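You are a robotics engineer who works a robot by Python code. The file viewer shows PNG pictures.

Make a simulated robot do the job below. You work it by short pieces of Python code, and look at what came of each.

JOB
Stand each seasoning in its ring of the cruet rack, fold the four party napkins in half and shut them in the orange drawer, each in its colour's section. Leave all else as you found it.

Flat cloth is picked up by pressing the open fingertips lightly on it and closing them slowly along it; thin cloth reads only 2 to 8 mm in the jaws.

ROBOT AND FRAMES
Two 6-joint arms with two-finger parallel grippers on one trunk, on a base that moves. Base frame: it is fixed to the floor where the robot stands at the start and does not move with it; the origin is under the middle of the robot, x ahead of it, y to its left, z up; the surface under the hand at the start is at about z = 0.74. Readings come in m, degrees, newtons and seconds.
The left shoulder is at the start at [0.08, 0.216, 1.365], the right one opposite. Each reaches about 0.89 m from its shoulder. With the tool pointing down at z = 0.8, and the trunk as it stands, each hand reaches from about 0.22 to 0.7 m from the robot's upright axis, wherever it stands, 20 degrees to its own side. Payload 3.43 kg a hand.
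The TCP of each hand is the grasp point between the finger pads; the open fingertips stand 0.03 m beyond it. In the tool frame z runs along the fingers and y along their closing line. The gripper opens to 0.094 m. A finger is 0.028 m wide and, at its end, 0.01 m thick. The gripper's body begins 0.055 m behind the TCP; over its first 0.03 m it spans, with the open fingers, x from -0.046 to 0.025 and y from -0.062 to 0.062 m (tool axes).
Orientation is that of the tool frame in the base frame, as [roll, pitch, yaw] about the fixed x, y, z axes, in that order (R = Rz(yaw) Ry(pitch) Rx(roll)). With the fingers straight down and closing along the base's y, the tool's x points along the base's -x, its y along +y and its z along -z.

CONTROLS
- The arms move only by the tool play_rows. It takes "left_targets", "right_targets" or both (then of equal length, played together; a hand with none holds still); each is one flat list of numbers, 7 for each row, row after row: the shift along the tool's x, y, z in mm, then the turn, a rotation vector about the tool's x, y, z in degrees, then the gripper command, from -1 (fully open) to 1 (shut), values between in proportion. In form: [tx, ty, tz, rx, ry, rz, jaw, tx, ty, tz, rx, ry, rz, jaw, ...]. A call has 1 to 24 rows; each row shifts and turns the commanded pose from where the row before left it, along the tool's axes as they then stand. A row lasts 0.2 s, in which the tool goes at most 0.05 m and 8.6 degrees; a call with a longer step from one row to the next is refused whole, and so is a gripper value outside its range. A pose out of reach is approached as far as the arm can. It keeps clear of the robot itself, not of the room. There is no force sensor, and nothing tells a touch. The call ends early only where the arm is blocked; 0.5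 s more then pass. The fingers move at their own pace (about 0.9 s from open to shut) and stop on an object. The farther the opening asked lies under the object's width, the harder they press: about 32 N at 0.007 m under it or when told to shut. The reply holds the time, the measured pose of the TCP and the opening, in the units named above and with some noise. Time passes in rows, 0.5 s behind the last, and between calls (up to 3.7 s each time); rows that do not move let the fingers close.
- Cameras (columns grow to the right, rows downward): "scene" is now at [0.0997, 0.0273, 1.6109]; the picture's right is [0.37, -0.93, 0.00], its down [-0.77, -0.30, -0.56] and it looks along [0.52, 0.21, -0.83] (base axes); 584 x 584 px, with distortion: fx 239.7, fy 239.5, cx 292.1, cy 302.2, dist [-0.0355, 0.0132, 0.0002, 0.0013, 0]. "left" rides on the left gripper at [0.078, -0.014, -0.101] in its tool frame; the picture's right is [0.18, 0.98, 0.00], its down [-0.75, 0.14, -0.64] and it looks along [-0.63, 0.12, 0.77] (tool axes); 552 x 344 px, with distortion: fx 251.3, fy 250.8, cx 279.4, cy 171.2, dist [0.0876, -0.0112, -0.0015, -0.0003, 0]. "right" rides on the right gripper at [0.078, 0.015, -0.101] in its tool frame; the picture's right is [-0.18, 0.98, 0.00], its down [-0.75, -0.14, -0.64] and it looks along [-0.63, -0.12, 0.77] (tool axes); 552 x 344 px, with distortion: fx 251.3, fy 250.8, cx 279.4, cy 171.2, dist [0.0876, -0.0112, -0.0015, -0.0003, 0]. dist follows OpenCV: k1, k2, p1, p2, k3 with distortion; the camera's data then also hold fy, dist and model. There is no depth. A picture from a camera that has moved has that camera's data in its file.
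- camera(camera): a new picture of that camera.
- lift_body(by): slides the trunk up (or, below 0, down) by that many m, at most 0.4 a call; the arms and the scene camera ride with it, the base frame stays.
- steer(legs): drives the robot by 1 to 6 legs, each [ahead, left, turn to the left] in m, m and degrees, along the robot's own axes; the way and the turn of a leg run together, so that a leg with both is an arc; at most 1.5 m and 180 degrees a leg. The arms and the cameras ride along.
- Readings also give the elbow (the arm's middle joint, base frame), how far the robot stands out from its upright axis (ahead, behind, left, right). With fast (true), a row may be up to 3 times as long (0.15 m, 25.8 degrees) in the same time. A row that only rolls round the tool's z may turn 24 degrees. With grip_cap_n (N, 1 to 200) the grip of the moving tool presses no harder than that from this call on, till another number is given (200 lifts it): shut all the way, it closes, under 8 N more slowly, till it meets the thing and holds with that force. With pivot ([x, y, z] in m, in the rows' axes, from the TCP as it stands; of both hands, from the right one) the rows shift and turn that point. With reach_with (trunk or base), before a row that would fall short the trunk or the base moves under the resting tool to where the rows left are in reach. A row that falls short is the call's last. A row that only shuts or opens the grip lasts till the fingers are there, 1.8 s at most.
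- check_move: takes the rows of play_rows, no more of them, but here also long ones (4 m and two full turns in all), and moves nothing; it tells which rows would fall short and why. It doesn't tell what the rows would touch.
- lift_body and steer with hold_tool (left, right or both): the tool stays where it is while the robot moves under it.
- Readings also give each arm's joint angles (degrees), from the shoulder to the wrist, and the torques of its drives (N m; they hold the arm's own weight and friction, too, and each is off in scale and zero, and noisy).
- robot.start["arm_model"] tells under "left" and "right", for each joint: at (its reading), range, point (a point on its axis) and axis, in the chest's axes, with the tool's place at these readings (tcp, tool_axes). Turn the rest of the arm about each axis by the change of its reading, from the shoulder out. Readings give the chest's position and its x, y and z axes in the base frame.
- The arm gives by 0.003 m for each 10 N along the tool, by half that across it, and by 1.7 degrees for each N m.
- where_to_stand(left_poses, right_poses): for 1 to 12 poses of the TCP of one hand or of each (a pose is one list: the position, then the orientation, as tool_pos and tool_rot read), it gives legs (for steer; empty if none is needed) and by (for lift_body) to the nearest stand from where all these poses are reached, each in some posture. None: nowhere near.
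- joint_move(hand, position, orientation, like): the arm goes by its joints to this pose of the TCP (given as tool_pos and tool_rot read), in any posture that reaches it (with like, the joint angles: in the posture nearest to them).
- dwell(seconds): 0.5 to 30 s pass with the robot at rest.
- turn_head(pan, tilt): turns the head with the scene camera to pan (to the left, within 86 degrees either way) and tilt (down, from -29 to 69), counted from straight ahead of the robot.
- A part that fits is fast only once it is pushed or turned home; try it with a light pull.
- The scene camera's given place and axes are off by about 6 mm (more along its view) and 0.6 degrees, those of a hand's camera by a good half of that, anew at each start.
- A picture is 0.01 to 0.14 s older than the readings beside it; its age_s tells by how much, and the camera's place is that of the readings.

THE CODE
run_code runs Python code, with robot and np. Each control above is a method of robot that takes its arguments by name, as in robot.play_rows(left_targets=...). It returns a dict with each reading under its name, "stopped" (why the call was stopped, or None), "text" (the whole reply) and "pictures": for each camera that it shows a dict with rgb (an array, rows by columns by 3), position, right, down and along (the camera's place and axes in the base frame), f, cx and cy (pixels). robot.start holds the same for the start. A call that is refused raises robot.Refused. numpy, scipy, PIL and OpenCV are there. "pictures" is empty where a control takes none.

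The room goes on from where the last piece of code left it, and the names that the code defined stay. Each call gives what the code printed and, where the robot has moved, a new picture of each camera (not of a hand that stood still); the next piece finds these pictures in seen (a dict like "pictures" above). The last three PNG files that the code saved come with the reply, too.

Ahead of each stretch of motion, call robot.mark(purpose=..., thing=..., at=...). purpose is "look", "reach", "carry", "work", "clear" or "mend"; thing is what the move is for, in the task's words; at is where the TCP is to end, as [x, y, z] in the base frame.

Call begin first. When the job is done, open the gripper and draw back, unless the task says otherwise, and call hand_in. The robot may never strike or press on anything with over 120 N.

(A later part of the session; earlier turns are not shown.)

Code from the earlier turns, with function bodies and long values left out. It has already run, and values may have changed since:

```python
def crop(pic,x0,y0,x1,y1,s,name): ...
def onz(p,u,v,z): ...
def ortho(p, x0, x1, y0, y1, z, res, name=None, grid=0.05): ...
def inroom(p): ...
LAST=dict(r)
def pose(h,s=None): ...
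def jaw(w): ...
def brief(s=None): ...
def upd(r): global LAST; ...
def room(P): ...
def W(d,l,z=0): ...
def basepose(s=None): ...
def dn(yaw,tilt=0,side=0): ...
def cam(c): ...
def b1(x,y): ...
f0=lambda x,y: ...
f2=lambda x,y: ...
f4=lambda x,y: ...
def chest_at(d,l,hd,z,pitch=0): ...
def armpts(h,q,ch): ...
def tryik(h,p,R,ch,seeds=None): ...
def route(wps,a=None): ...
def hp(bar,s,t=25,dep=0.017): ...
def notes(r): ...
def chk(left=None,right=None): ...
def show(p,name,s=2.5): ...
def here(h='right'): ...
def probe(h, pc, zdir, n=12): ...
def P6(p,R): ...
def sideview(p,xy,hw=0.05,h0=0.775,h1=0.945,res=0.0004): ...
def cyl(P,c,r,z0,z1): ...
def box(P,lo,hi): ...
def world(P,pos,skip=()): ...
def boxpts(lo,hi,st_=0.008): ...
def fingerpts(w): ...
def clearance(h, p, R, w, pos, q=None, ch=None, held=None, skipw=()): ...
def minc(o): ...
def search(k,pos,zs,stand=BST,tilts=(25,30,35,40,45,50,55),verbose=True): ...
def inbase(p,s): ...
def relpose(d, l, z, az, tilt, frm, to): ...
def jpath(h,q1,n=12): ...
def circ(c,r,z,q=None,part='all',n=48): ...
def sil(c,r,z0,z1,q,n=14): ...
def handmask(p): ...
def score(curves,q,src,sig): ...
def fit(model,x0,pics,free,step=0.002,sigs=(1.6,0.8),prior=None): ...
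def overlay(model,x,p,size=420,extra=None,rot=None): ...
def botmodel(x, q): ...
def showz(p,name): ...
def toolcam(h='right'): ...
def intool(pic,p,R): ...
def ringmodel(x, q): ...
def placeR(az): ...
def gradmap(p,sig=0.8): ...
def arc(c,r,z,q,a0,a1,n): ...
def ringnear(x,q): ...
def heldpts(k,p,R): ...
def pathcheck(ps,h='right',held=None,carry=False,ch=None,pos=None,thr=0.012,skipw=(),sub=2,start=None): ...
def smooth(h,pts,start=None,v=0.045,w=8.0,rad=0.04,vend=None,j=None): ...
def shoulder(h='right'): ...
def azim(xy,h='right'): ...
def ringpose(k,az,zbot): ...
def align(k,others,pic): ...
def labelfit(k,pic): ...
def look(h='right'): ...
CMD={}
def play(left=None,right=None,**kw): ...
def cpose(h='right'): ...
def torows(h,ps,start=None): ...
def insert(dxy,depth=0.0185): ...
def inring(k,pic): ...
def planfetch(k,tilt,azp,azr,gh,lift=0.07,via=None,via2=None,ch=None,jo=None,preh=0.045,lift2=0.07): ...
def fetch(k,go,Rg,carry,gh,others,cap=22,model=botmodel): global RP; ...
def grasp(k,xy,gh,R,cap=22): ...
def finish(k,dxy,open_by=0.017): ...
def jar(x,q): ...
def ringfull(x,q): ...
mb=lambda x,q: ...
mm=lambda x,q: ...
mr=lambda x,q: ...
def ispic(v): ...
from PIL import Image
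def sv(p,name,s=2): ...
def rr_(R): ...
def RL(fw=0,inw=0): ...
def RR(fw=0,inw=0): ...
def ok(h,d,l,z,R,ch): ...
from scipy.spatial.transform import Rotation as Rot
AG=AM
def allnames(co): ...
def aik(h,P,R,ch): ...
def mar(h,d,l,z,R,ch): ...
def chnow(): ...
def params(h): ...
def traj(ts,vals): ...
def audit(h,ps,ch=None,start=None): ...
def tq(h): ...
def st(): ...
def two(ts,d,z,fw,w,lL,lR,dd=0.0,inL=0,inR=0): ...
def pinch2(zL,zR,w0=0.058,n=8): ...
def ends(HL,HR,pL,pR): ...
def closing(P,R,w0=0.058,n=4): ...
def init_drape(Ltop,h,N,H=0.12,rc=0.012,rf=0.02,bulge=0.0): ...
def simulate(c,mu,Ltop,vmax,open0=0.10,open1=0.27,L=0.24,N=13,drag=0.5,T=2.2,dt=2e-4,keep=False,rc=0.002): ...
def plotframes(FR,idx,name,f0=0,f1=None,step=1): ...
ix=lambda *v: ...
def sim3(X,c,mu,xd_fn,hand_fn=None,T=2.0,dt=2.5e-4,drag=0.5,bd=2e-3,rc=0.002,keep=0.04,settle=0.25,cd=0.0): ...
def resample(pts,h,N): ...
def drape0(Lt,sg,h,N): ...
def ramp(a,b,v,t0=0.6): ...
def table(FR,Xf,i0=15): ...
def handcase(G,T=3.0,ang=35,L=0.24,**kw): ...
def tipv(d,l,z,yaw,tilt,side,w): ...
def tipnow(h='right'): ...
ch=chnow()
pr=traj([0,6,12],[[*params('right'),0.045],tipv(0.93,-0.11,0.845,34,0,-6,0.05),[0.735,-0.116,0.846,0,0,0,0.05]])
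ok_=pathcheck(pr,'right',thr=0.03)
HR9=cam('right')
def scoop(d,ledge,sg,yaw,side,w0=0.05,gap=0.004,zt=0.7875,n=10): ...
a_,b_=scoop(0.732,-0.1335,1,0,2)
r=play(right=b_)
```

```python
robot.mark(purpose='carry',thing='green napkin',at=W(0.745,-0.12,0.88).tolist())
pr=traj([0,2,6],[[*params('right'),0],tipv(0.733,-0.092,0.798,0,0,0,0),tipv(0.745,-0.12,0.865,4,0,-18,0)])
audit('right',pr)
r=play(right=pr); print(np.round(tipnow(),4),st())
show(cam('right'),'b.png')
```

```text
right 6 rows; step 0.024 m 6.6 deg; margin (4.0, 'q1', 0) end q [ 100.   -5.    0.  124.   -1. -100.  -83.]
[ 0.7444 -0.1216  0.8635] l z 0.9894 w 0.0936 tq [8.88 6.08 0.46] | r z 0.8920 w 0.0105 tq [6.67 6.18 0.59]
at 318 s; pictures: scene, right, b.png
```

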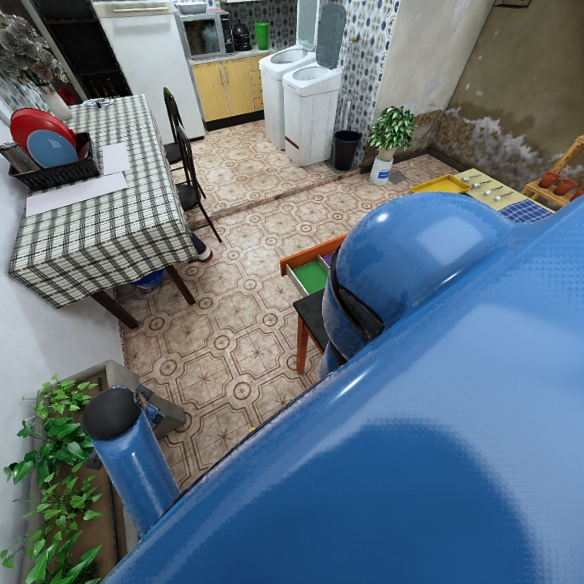

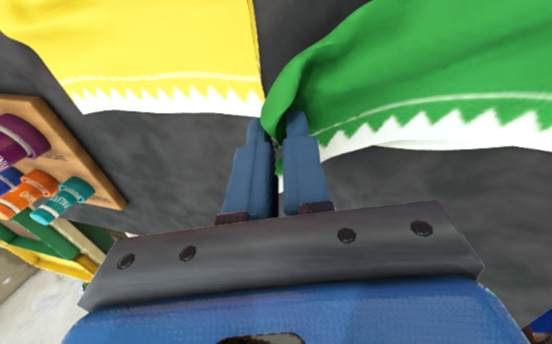

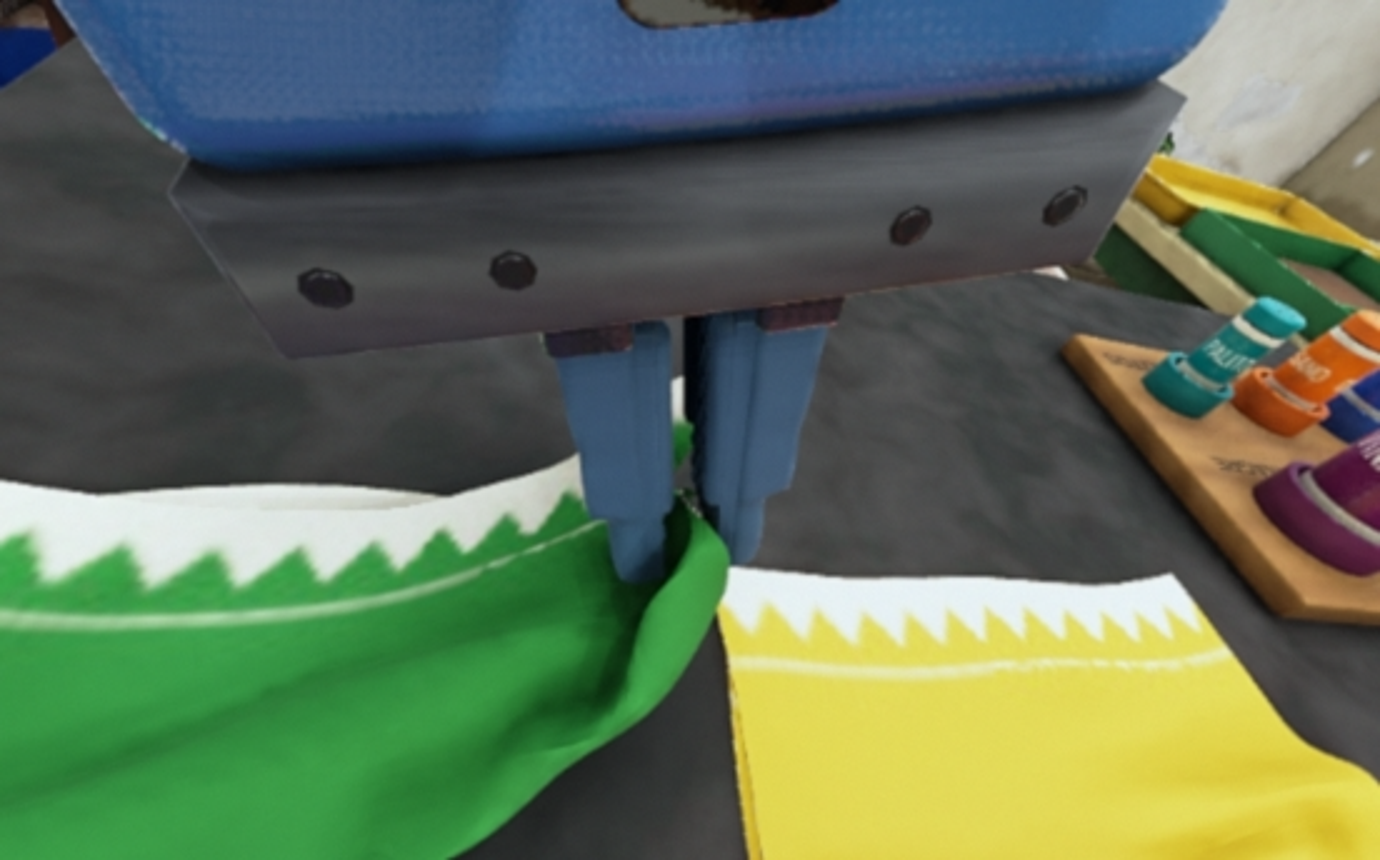

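```python
pr=traj([0,5,11,19,22],[[*params('right'),0],tipv(0.80,-0.15,0.955,18,0,-38,0),tipv(0.96,-0.13,1.03,48,0,-52,0),tipv(1.21,-0.065,1.02,84,0,-55,0),tipv(1.25,-0.06,0.985,90,0,-55,0)])
audit('right',pr); ok_=pathcheck(pr,'right',thr=0.03); print(ok_); assert ok_[0]
robot.mark(purpose='carry',thing='green napkin',at=pr[-1][0].tolist())
r=play(right=pr); print(np.round(tipnow(),4),st())
HG=cam('right'); show(HG,'b.png'); S9=cam('scene'); crop(S9,250,170,410,310,6,'a.png')
```

```text
right 22 rows; step 0.036 m 6.0 deg; margin (5.7, 'q2', 3) end q [  61.   25.    0.   93.   33.  -71. -127.]
rows 22 ik 0.0 q2min -6 q4min 92.6 q6min -99 {}
(np.True_, {})
[ 1.2483 -0.059   0.9849] l z 0.9893 w 0.0936 tq [9.04 5.82 0.43] | r z 1.0020 w 0.0099 tq [16.8   7.02  0.91]
at 323 s; pictures: scene, right, b.png, a.png
```

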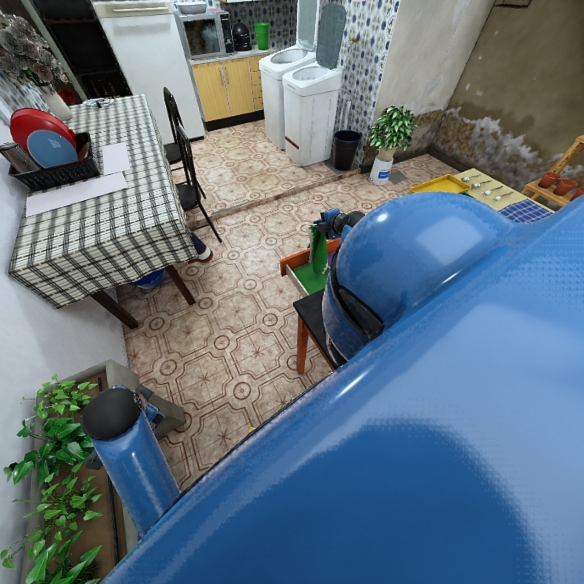

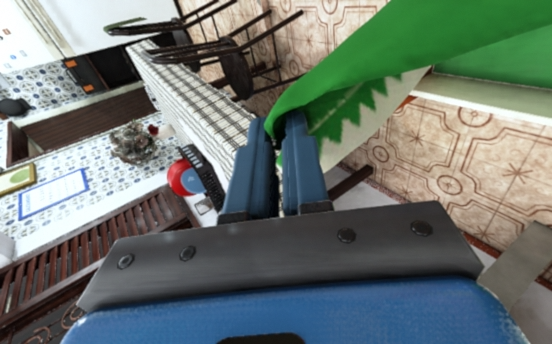

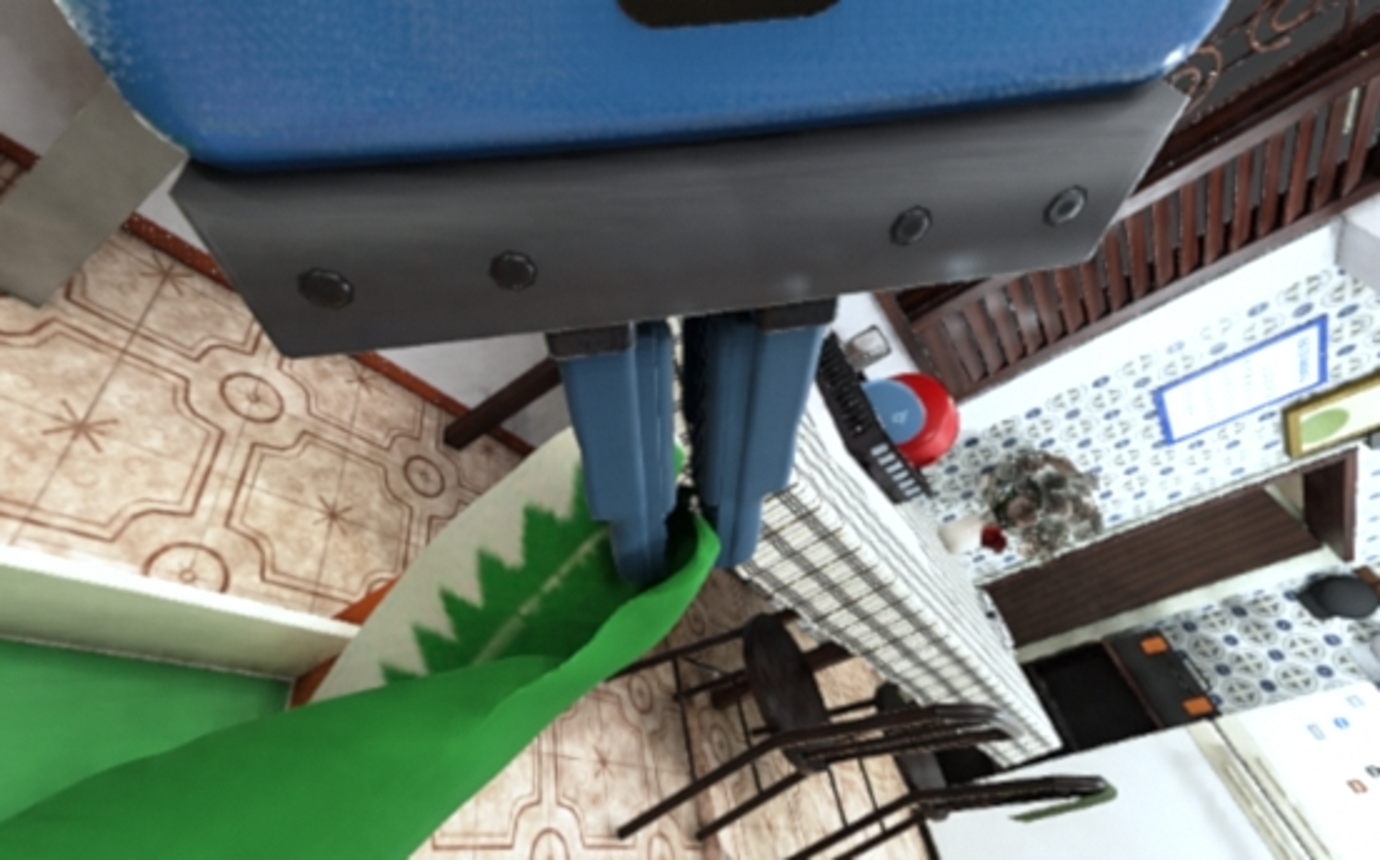

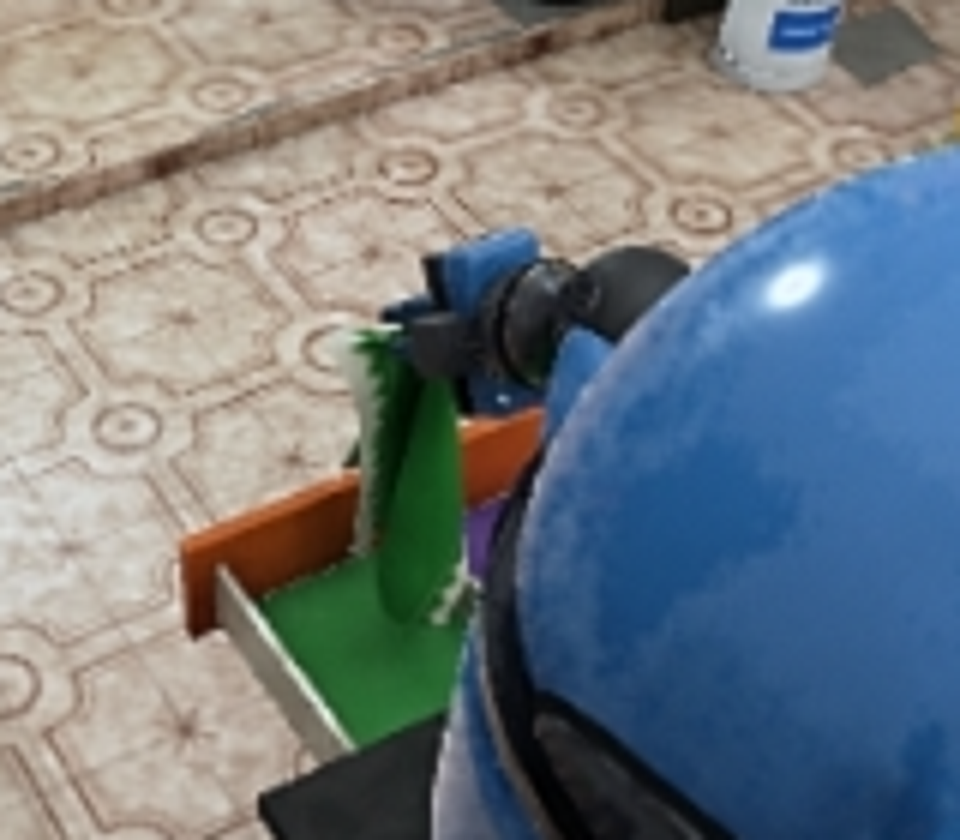

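```python
def avg(c,n=5):
    ps=[cam(c) for _ in range(n)]; p=dict(ps[-1]); p['rgb']=np.mean([q['rgb'].astype(float) for q in ps],0).round().astype(np.uint8); return p
S9=avg('scene'); 
im=S9['rgb'][212:285,295:345].astype(float); im=255*(im/255)**0.7
Image.fromarray(im.astype(np.uint8)).resize((50*14,73*14),Image.BICUBIC).save('a.png')
print(LAST['t'])
for u in [(250+440/6,170+620/6),(250+465/6,170+570/6),(250+360/6,170+552/6),(250+390/6,170+620/6)]:
    print([np.round(room(onz(S9,*u,z)),3) for z in (0.76,0.80,0.84)])
```

```text
322.4
[array([ 1.175, -0.07 ,  0.76 ]), array([ 1.148, -0.048,  0.8  ]), array([ 1.122, -0.026,  0.84 ])]
[array([ 1.207, -0.114,  0.76 ]), array([ 1.179, -0.09 ,  0.8  ]), array([ 1.151, -0.065,  0.84 ])]
[array([ 1.262, -0.054,  0.76 ]), array([ 1.231, -0.032,  0.8  ]), array([ 1.201, -0.011,  0.84 ])]
[array([ 1.193, -0.038,  0.76 ]), array([ 1.166, -0.017,  0.8  ]), array([1.138, 0.003, 0.84 ])]
at 326 s; pictures: a.png
```

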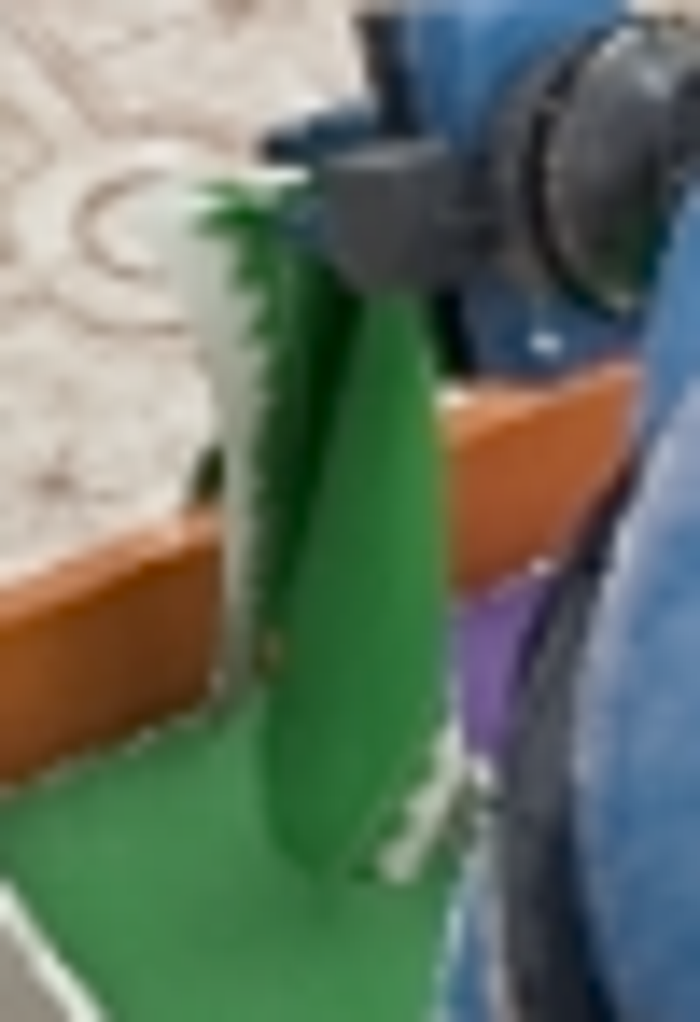

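```python
pr=traj([0,4,6,12,16],[[*params('right'),0],tipv(1.305,-0.066,0.925,90,0,-55,0),tipv(1.305,-0.066,0.895,90,0,-53,0),tipv(1.19,-0.062,0.815,90,0,-44,0),tipv(1.122,-0.06,0.785,90,0,-38,0)])
audit('right',pr); ok_=pathcheck(pr,'right',thr=0.03); print(ok_)
```

```text
right 16 rows; step 0.028 m 1.6 deg; margin (17.9, 'q4', 6) end q [  68.   12.    0.   84.   29.  -68. -141.]
rows 16 ik 0.0 q2min 12 q4min 66.2 q6min -69 {'fing:table': (0.003, 15), 'body:table': (0.023, 15)}
(np.True_, {'fing:table': (0.003, 15), 'body:table': (0.023, 15)})
at 326 s; pictures: none, as the robot has not moved
```

```python
pr=traj([0,4,6,12,16],[[*params('right'),0],tipv(1.305,-0.066,0.925,90,0,-55,0),tipv(1.305,-0.066,0.895,90,0,-53,0),tipv(1.195,-0.062,0.822,90,0,-44,0),tipv(1.130,-0.06,0.795,90,0,-38,0)])
audit('right',pr); ok_=pathcheck(pr,'right',thr=0.03); print(ok_)
robot.mark(purpose='carry',thing='green napkin',at=pr[-1][0].tolist())
r=play(right=pr); print(np.round(tipnow(),4),st())
HG=cam('right'); show(HG,'b.png'); S9=cam('scene'); crop(S9,250,190,390,310,7,'a.png')
```

```text
right 16 rows; step 0.026 m 1.6 deg; margin (18.0, 'q4', 6) end q [  67.   13.    0.   85.   28.  -69. -139.]
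rows 16 ik 0.0 q2min 13 q4min 66.3 q6min -69 {'fing:table': (0.015, 15)}
(np.True_, {'fing:table': (0.015, 15)})
[ 1.1294 -0.0621  0.7962] l z 0.9894 w 0.0936 tq [8.67 5.89 0.45] | r z 0.8197 w 0.0100 tq [14.17  6.74  0.6 ]
at 330 s; pictures: scene, right, b.png, a.png
```

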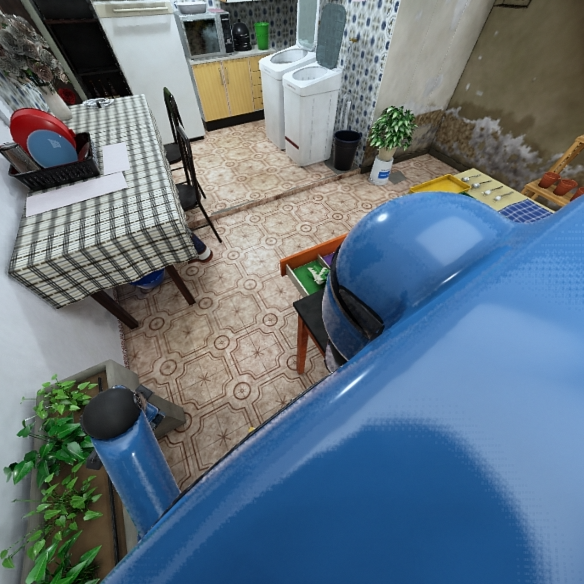

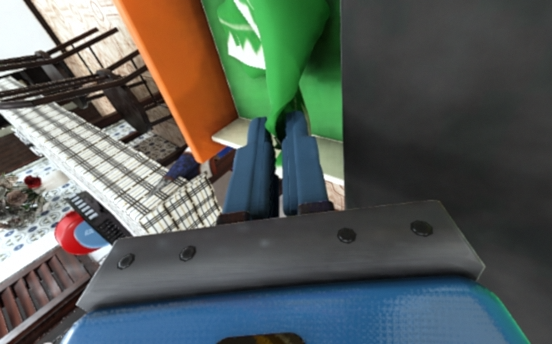

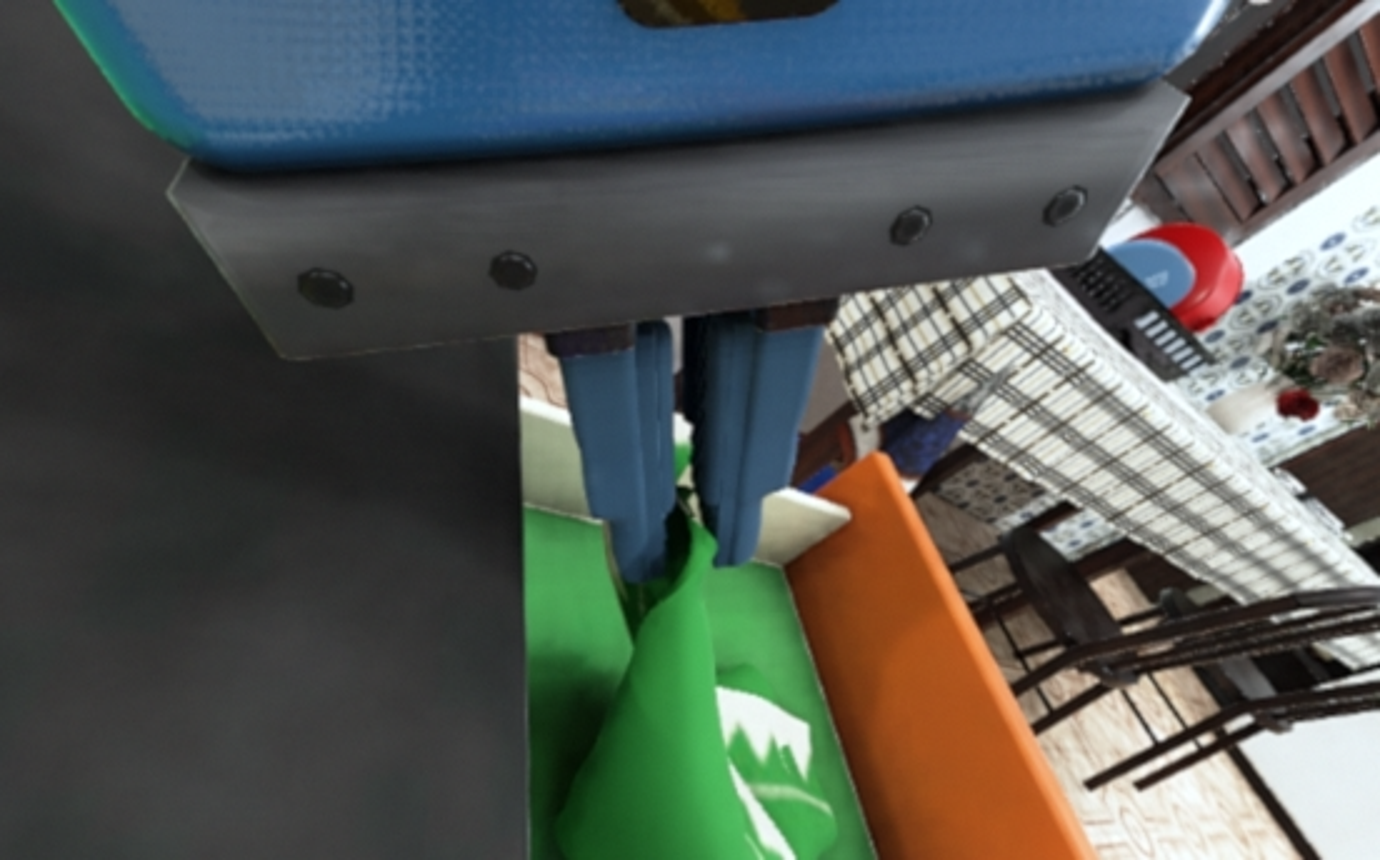

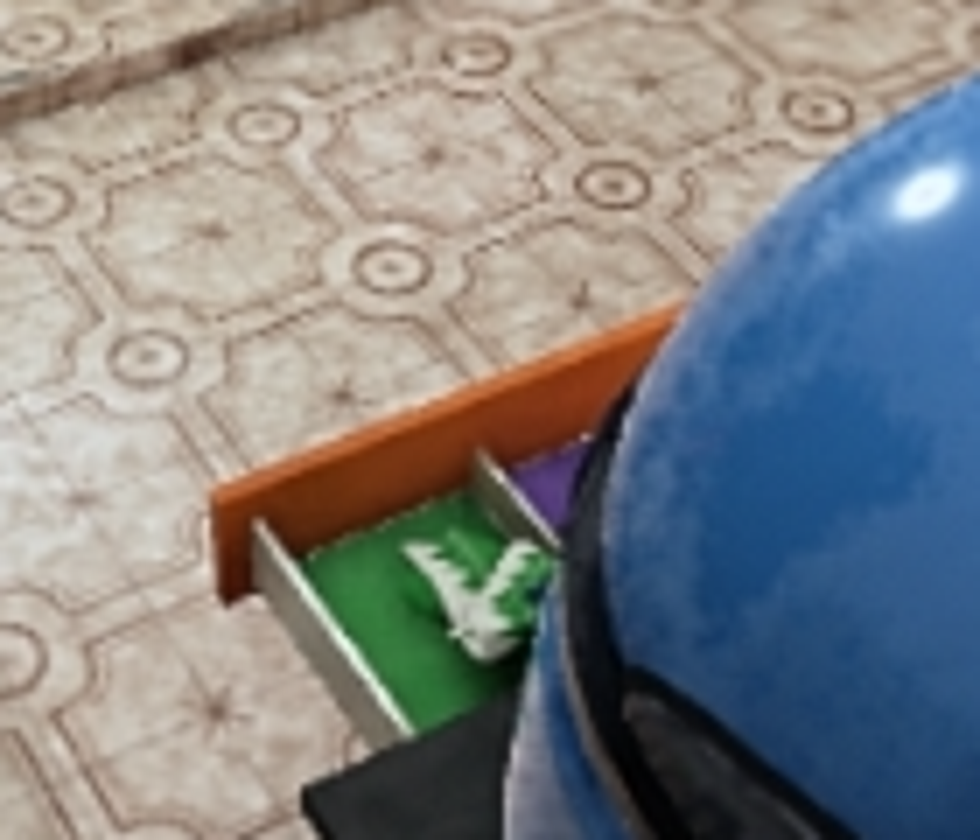

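```python
ch=chnow(); print(np.round(room(ch[0]+ch[1]@AG['left']['S']),3), np.round(params('left'),2))
best=[]
for tcp in [(1.08,0.20,0.95),(1.10,0.22,0.95),(1.12,0.25,0.96),(1.10,0.18,0.98),(1.14,0.26,0.98)]:
    dv=np.array([1.21,-0.06,0.74])-np.array(tcp); az=np.degrees(np.arctan2(dv[1],dv[0])); tl=np.degrees(np.arctan2(np.hypot(dv[0],dv[1]),-dv[2]))
    for nm,R_ in (('cam up',dn(az+180,-tl,0)),('cam low',dn(az,tl,0)),('side',dn(az-90,0,tl))):
        q_,mg=aik('left',W(*tcp),R_,ch); print(tcp,round(az),round(tl),nm,np.round(q_),round(mg.min(),1))
```

```text
[0.532 0.646 1.347] [  0.9    0.65   0.99 -57.4    0.    24.3 ]
(1.08, 0.2, 0.95) -63 54 cam up [-54.  37.   0.  61.  33. -51. 139.] 12.4
(1.08, 0.2, 0.95) -63 54 cam low [-54.  37.   0.  61.  33. -51. -41.] 12.4
(1.08, 0.2, 0.95) -63 54 side [ -54.   37.    0.   61.   33.  -51. -131.] 12.4
(1.1, 0.22, 0.95) -69 55 cam up [-50.  40.   0.  54.  42. -54. 127.] 6.2
(1.1, 0.22, 0.95) -69 55 cam low [-50.  40.   0.  54.  42. -54. -53.] 6.2
(1.1, 0.22, 0.95) -69 55 side [ -50.   40.    0.   54.   42.  -54. -143.] 6.2
(1.12, 0.25, 0.96) -74 56 cam up [-45.  44.   0.  49.  48. -59. 116.] 1.1
(1.12, 0.25, 0.96) -74 56 cam low [-45.  44.   0.  49.  48. -59. -64.] 1.1
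(1.12, 0.25, 0.96) -74 56 side [ -45.   44.    0.   49.   48.  -59. -154.] 1.1
(1.1, 0.18, 0.98) -65 48 cam up [-54.  47.   0.  52.  28. -57. 141.] 3.4
(1.1, 0.18, 0.98) -65 48 cam low [-54.  47.   0.  52.  28. -57. -39.] 3.4
(1.1, 0.18, 0.98) -65 48 side [ -54.   47.    0.   52.   28.  -57. -129.] 3.4
(1.14, 0.26, 0.98) -78 54 cam up [-43.  51.   0.  41.  49. -63. 112.] -7.2
(1.14, 0.26, 0.98) -78 54 cam low [-43.  51.   0.  41.  49. -63. -68.] -7.2
(1.14, 0.26, 0.98) -78 54 side [ -43.   51.    0.   41.   49.  -63. -158.] -7.2
at 330 s; pictures: none, as the robot has not moved
```

```python
from scipy.optimize import minimize
CAMP={'left':np.array([0.078,-0.014,-0.101]),'right':np.array([0.078,0.015,-0.101])}
def viewpose(h,target,want,x0,ch,zmin=0.86,off=20):
    tg=W(*target); wn=W(*want)
    def f(x):
        R=dn(*x[3:6]); p=W(*x[:3]); c=p+R@CAMP[h]; v=R.T@(tg-c); v/=np.linalg.norm(v)
        v0=np.array([-np.sin(np.radians(off)),0.06*(1 if h=='left' else -1),np.cos(np.radians(off))])
        q,mg=aik(h,p,R,ch)
        return 3*np.sum((v-v0)**2)+np.sum((c-wn)**2)+0.002*np.sum(np.minimum(mg-6,0)**2)+50*min(x[2]-zmin,0)**2
    s_=minimize(f,x0,method='Nelder-Mead',options=dict(maxiter=6000,xatol=1e-4,fatol=1e-7,initial_simplex=np.r_[[x0],np.array(x0)+np.diag([.03,.03,.03,15,10,10])]))
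    x=s_.x; R=dn(*x[3:6]); p=W(*x[:3]); print(np.round(x,3),'cam',np.round(room(p+R@CAMP[h]),3),'q',np.round(aik(h,p,R,ch)[0]),round(s_.fun,4)); return x
xa=viewpose('left',(1.21,-0.06,0.72),(1.22,0.2,0.95),[1.08,0.2,0.95,-63,35,0],ch)
xb=viewpose('left',(1.21,-0.06,0.72),(1.22,0.2,0.95),[1.1,0.22,0.95,-140,0,45],ch)
```

```text
[ 1.10500e+00  1.88000e-01  9.40000e-01 -1.91559e+02 -3.95130e+01
  4.26840e+01] cam [1.12  0.284 1.024] q [ -56.   39.    0.   54.   21.  -39. -150.] 0.0227
[ 1.10500e+00  1.88000e-01  9.40000e-01 -1.91559e+02 -3.95130e+01
  4.26850e+01] cam [1.12  0.284 1.024] q [ -56.   39.    0.   54.   21.  -39. -150.] 0.0227
at 330 s; pictures: none, as the robot has not moved
```

```python
from scipy.spatial.transform import Slerp
def line(h,p1,R1,w,n=None,start=None,lift=0.0):
    p0,R0=(start or cpose(h))[:2]; ang=np.degrees(Rot.from_matrix(R0.T@R1).magnitude()); ds=np.linalg.norm(p1-p0)
    n=n or int(np.ceil(max(ang/7.5,ds/0.04,1)*1.1)); sl=Slerp([0,1],Rot.from_matrix([R0,R1])); out=[]
    for i in range(1,n+1):
        u=i/n; u=0.75*u+0.25*u*u*(3-2*u); out.append((p0+(p1-p0)*u+[0,0,lift*4*u*(1-u)],sl(u).as_matrix(),float(np.clip(jaw(w),-1,1))))
    return out
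pl=line('left',W(*xa[:3]),dn(*xa[3:6]),0.094); audit('left',pl)
c_=chk(left=pl); 
robot.mark(purpose='look',thing='green napkin',at=pl[-1][0].tolist())
r=play(left=pl); HLo=cam('left'); show(HLo,'a.png')
ortho(inroom(HLo),1.0,1.4,-0.3,0.1,0.675,0.0004,'c.png',0.05);
```

```text
left 17 rows; step 0.034 m 7.6 deg; margin (4.7, 'q6', 0) end q [ -56.   39.    0.   54.   21.  -39. -150.]
at 334 s; pictures: scene, left, a.png, c.png
```

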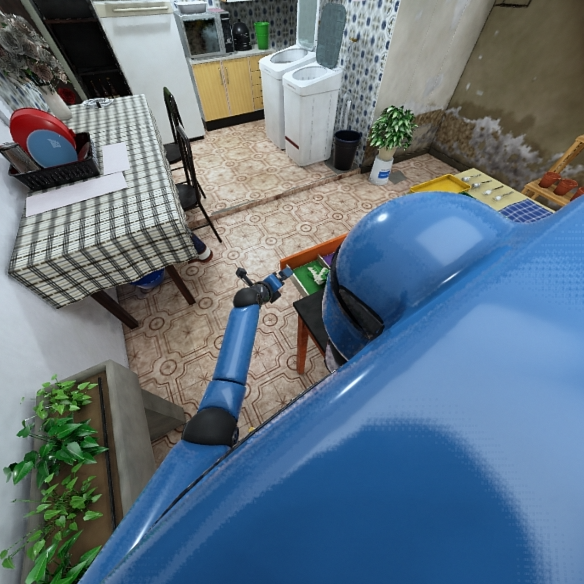

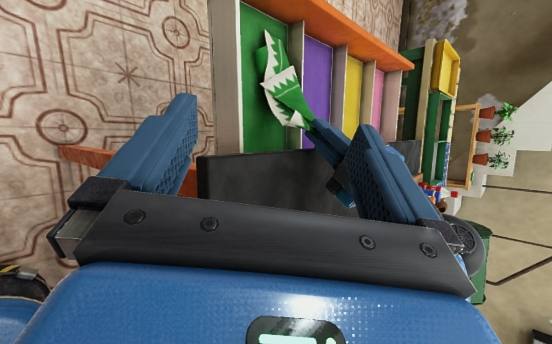

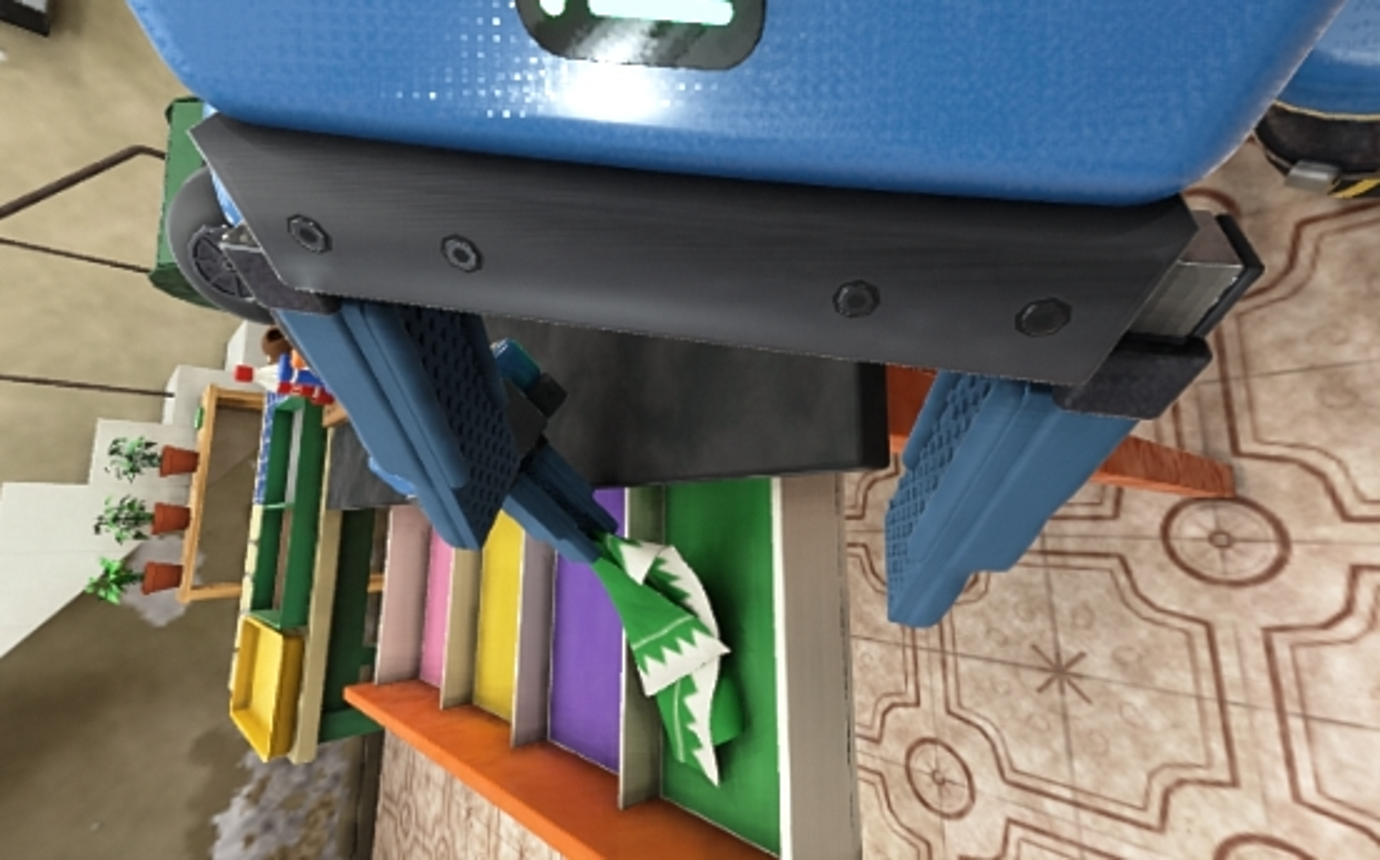

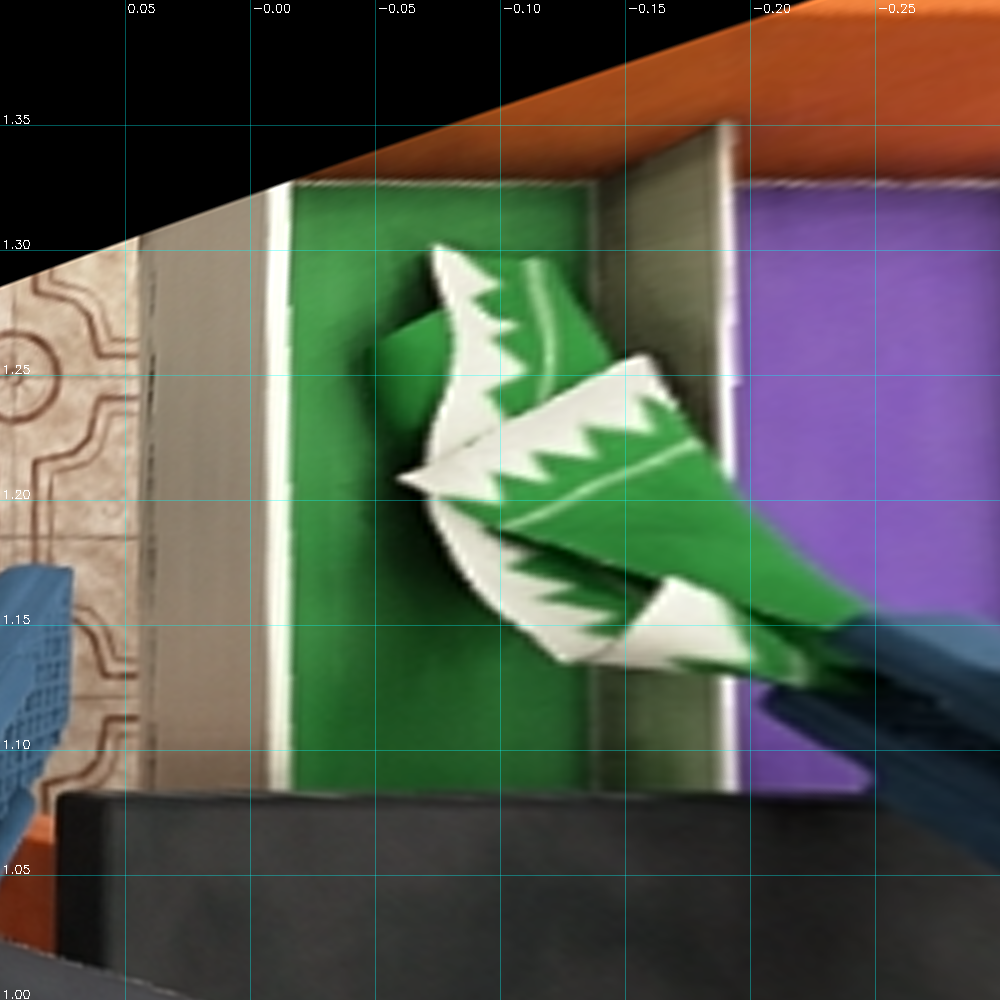

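```python
pr=traj([0,4,9,13],[[*params('right'),0],tipv(1.19,-0.06,0.89,90,0,-45,0),tipv(1.22,-0.05,1.06,90,0,-58,0),tipv(1.20,-0.02,1.14,90,0,-62,0)])
audit('right',pr); ok_=pathcheck(pr,'right',thr=0.03); print(ok_)
robot.mark(purpose='mend',thing='green napkin',at=pr[-1][0].tolist())
r=play(right=pr); print(np.round(tipnow(),4),st())
HG=cam('right'); show(HG,'b.png'); S9=cam('scene'); crop(S9,250,160,390,310,7,'c.png'); HLo=cam('left'); show(HLo,'a.png')
```

```text
right 13 rows; step 0.037 m 3.0 deg; margin (25.7, 'q2', 0) end q [  62.   26.    0.  119.   35.  -88. -113.]
rows 13 ik 0.0 q2min 14 q4min 84.7 q6min -88 {'fing:table': (0.028, 0)}
(np.True_, {'fing:table': (0.028, 0)})
[ 1.1993 -0.0205  1.1407] l z 0.9388 w 0.0936 tq [21.6   7.94  0.95] | r z 1.1547 w 0.0098 tq [15.35  4.95  1.23]
at 339 s; pictures: scene, right, b.png, c.png, a.png
```

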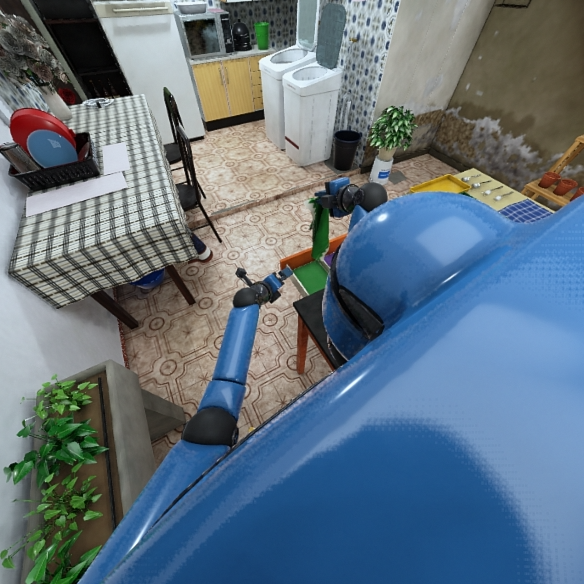

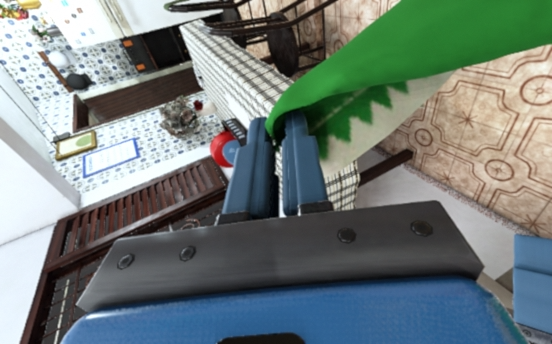

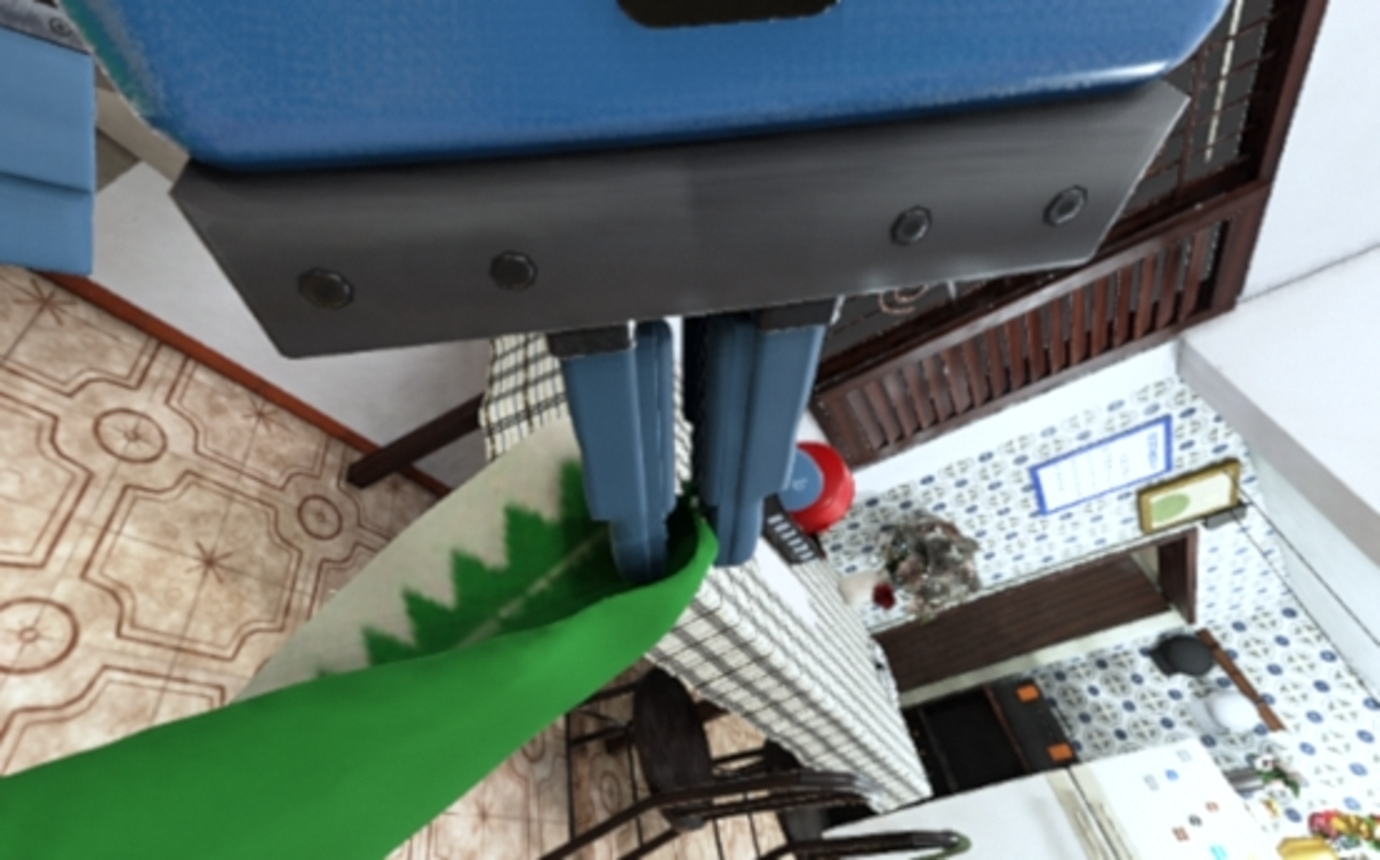

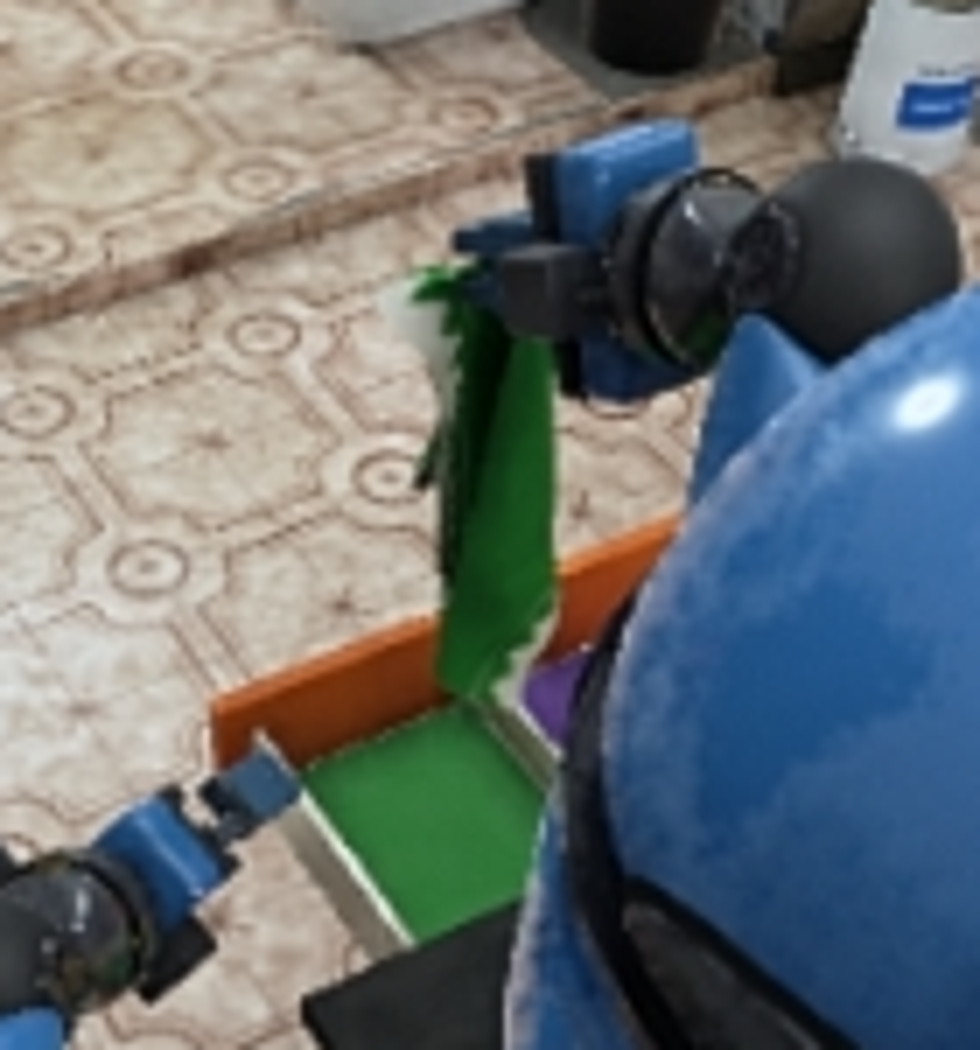

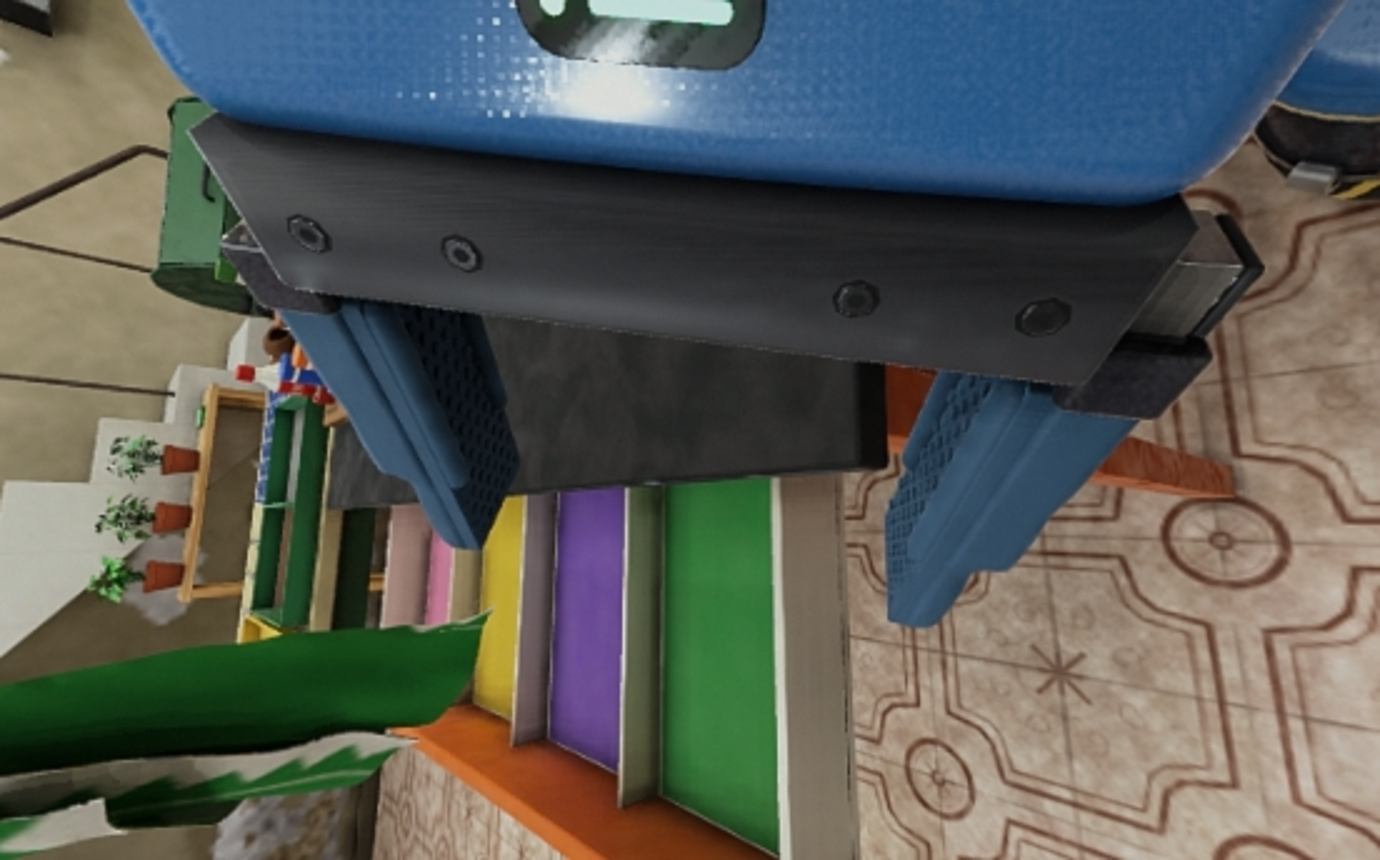

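```python
bp=basepose(); print(bp)
def rel2room(r_,az,bp): a=np.radians(bp[2]+az); return bp[0]+r_*np.cos(a)+0.028, bp[1]+r_*np.sin(a)-0.025
dR,lR=rel2room(0.60,-14,bp); dL,lL=rel2room(0.50,22,bp); print(dR,lR,dL,lL)
vR=tipv(dR,lR,1.15,90+21.5,0,-62,0)
pl=line('left',W(0.93,0.70,1.03),dn(-57.4,25,25),0.094,n=18)
pr=[(*cpose('right')[:2],1.0)]*4+line('right',W(*vR[:3]),dn(*vR[3:6]),0,n=14)
audit('left',pl); audit('right',pr)
print(min(np.linalg.norm(a[0]-b[0]) for a,b in zip(pl,pr)))
chk(left=pl,right=pr)
legs=route([(0.47,0.468,22),(0.36,0.47,22),(0.22,0.37,23),(0.14,0.22,18),(0.13,0.10,4),(0.148,0.0,-12)])
```

```text
[ 0.5047  0.4413 21.5   ]
1.1275669168242861 0.49461571533203097 0.8953871855061439 0.760477287846877
left 18 rows; step 0.034 m 6.6 deg; margin (9.0, 'q6', 17) end q [  -5.    4.    0.  135.   19. -106.  -68.]
right 18 rows; step 0.041 m 1.7 deg; margin (1.4, 'q4', 12) end q [-14.  15.   0. 139. -13. -91. -85.]
0.30683094693984175
{'stool1': 0.12, 'legN': 0.025, 'legN2': 0.058, 'tub1': 0.098, 'tub2': 0.153, 'red': 0.044, 'nut': 0.076, 'legN3': 0.045, 'red2': 0.077, 'red3': 0.076} nut centre 0.349
at 339 s; pictures: scene
```

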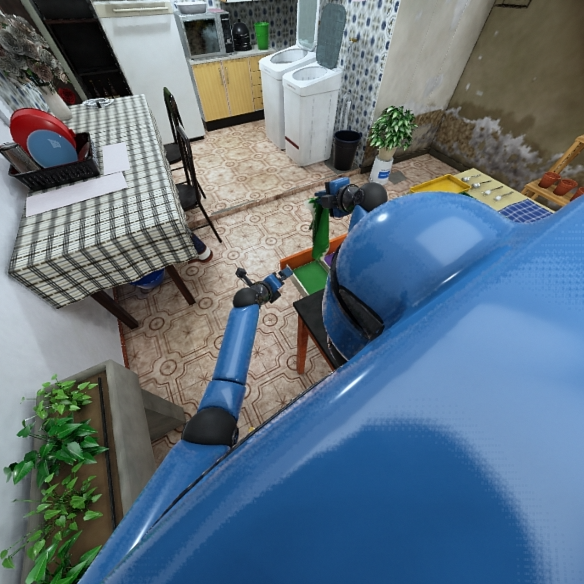

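```python
dR,lR=rel2room(0.65,-14,bp); vR=tipv(dR,lR,1.15,90+15,0,-62,0)
pr=[(*cpose('right')[:2],1.0)]*4+line('right',W(*vR[:3]),dn(*vR[3:6]),0,n=14)
audit('right',pr)
robot.mark(purpose='mend',thing='green napkin',at=W(0.74,-0.25,1.16).tolist())
r=play(left=pl,right=pr); assert not r['bad']
r=robot.steer(legs=legs[:5]); upd(r); CMD.clear(); notes(r); print(basepose()); assert r['stopped'] is None
legs2=route([(0.148,0.0,-12)])
r=robot.steer(legs=legs2); upd(r); CMD.clear(); notes(r); print(basepose())
r=robot.turn_head(pan=0,tilt=60); upd(r); brief()
print(np.round(params('left'),3),np.round(params('right'),3),np.round(tipnow(),3))
S9=cam('scene'); crop(S9,190,150,430,380,4,'c.png'); HLo=cam('left'); show(HLo,'a.png')
```

```text
right 18 rows; step 0.041 m 1.2 deg; margin (6.8, 'q4', 11) end q [-14.  20.   0. 129. -18. -88. -81.]
[0.1268 0.1004 3.9   ]
{'legN': 0.065, 'legN2': 0.105, 'red': 0.044, 'legN3': 0.068, 'red2': 0.077, 'red3': 0.076} nut centre 0.830
[ 1.477e-01 -3.600e-03 -1.180e+01]
left [0.5625 0.3216 1.0331] [152.6, 22.7, 109.2] w 0.0936 q [-9.8, 6.9, 0.0, 130.6, 15.6, -105.1, -66.1]
right [0.7743 0.1062 1.1626] [-117.9, -0.4, -77.2] w 0.0099 q [-8.3, 19.4, 0.0, 126.4, -13.0, -84.6, -82.2]
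t 353.6 base [0.1281, 0.0734, 19.3] chest [0.129, 0.0763, 1.3473] out [0.656, 0.401, 0.352, 0.377] stopped None
[ 6.4800e-01 -1.5000e-02  1.0330e+00 -9.0588e+01  2.5228e+01  2.5122e+01] [  0.718  -0.309   1.163  72.455  -0.855 -62.097] [ 0.743 -0.317  1.149]
at 354 s; pictures: scene, right, left, c.png, a.png
```

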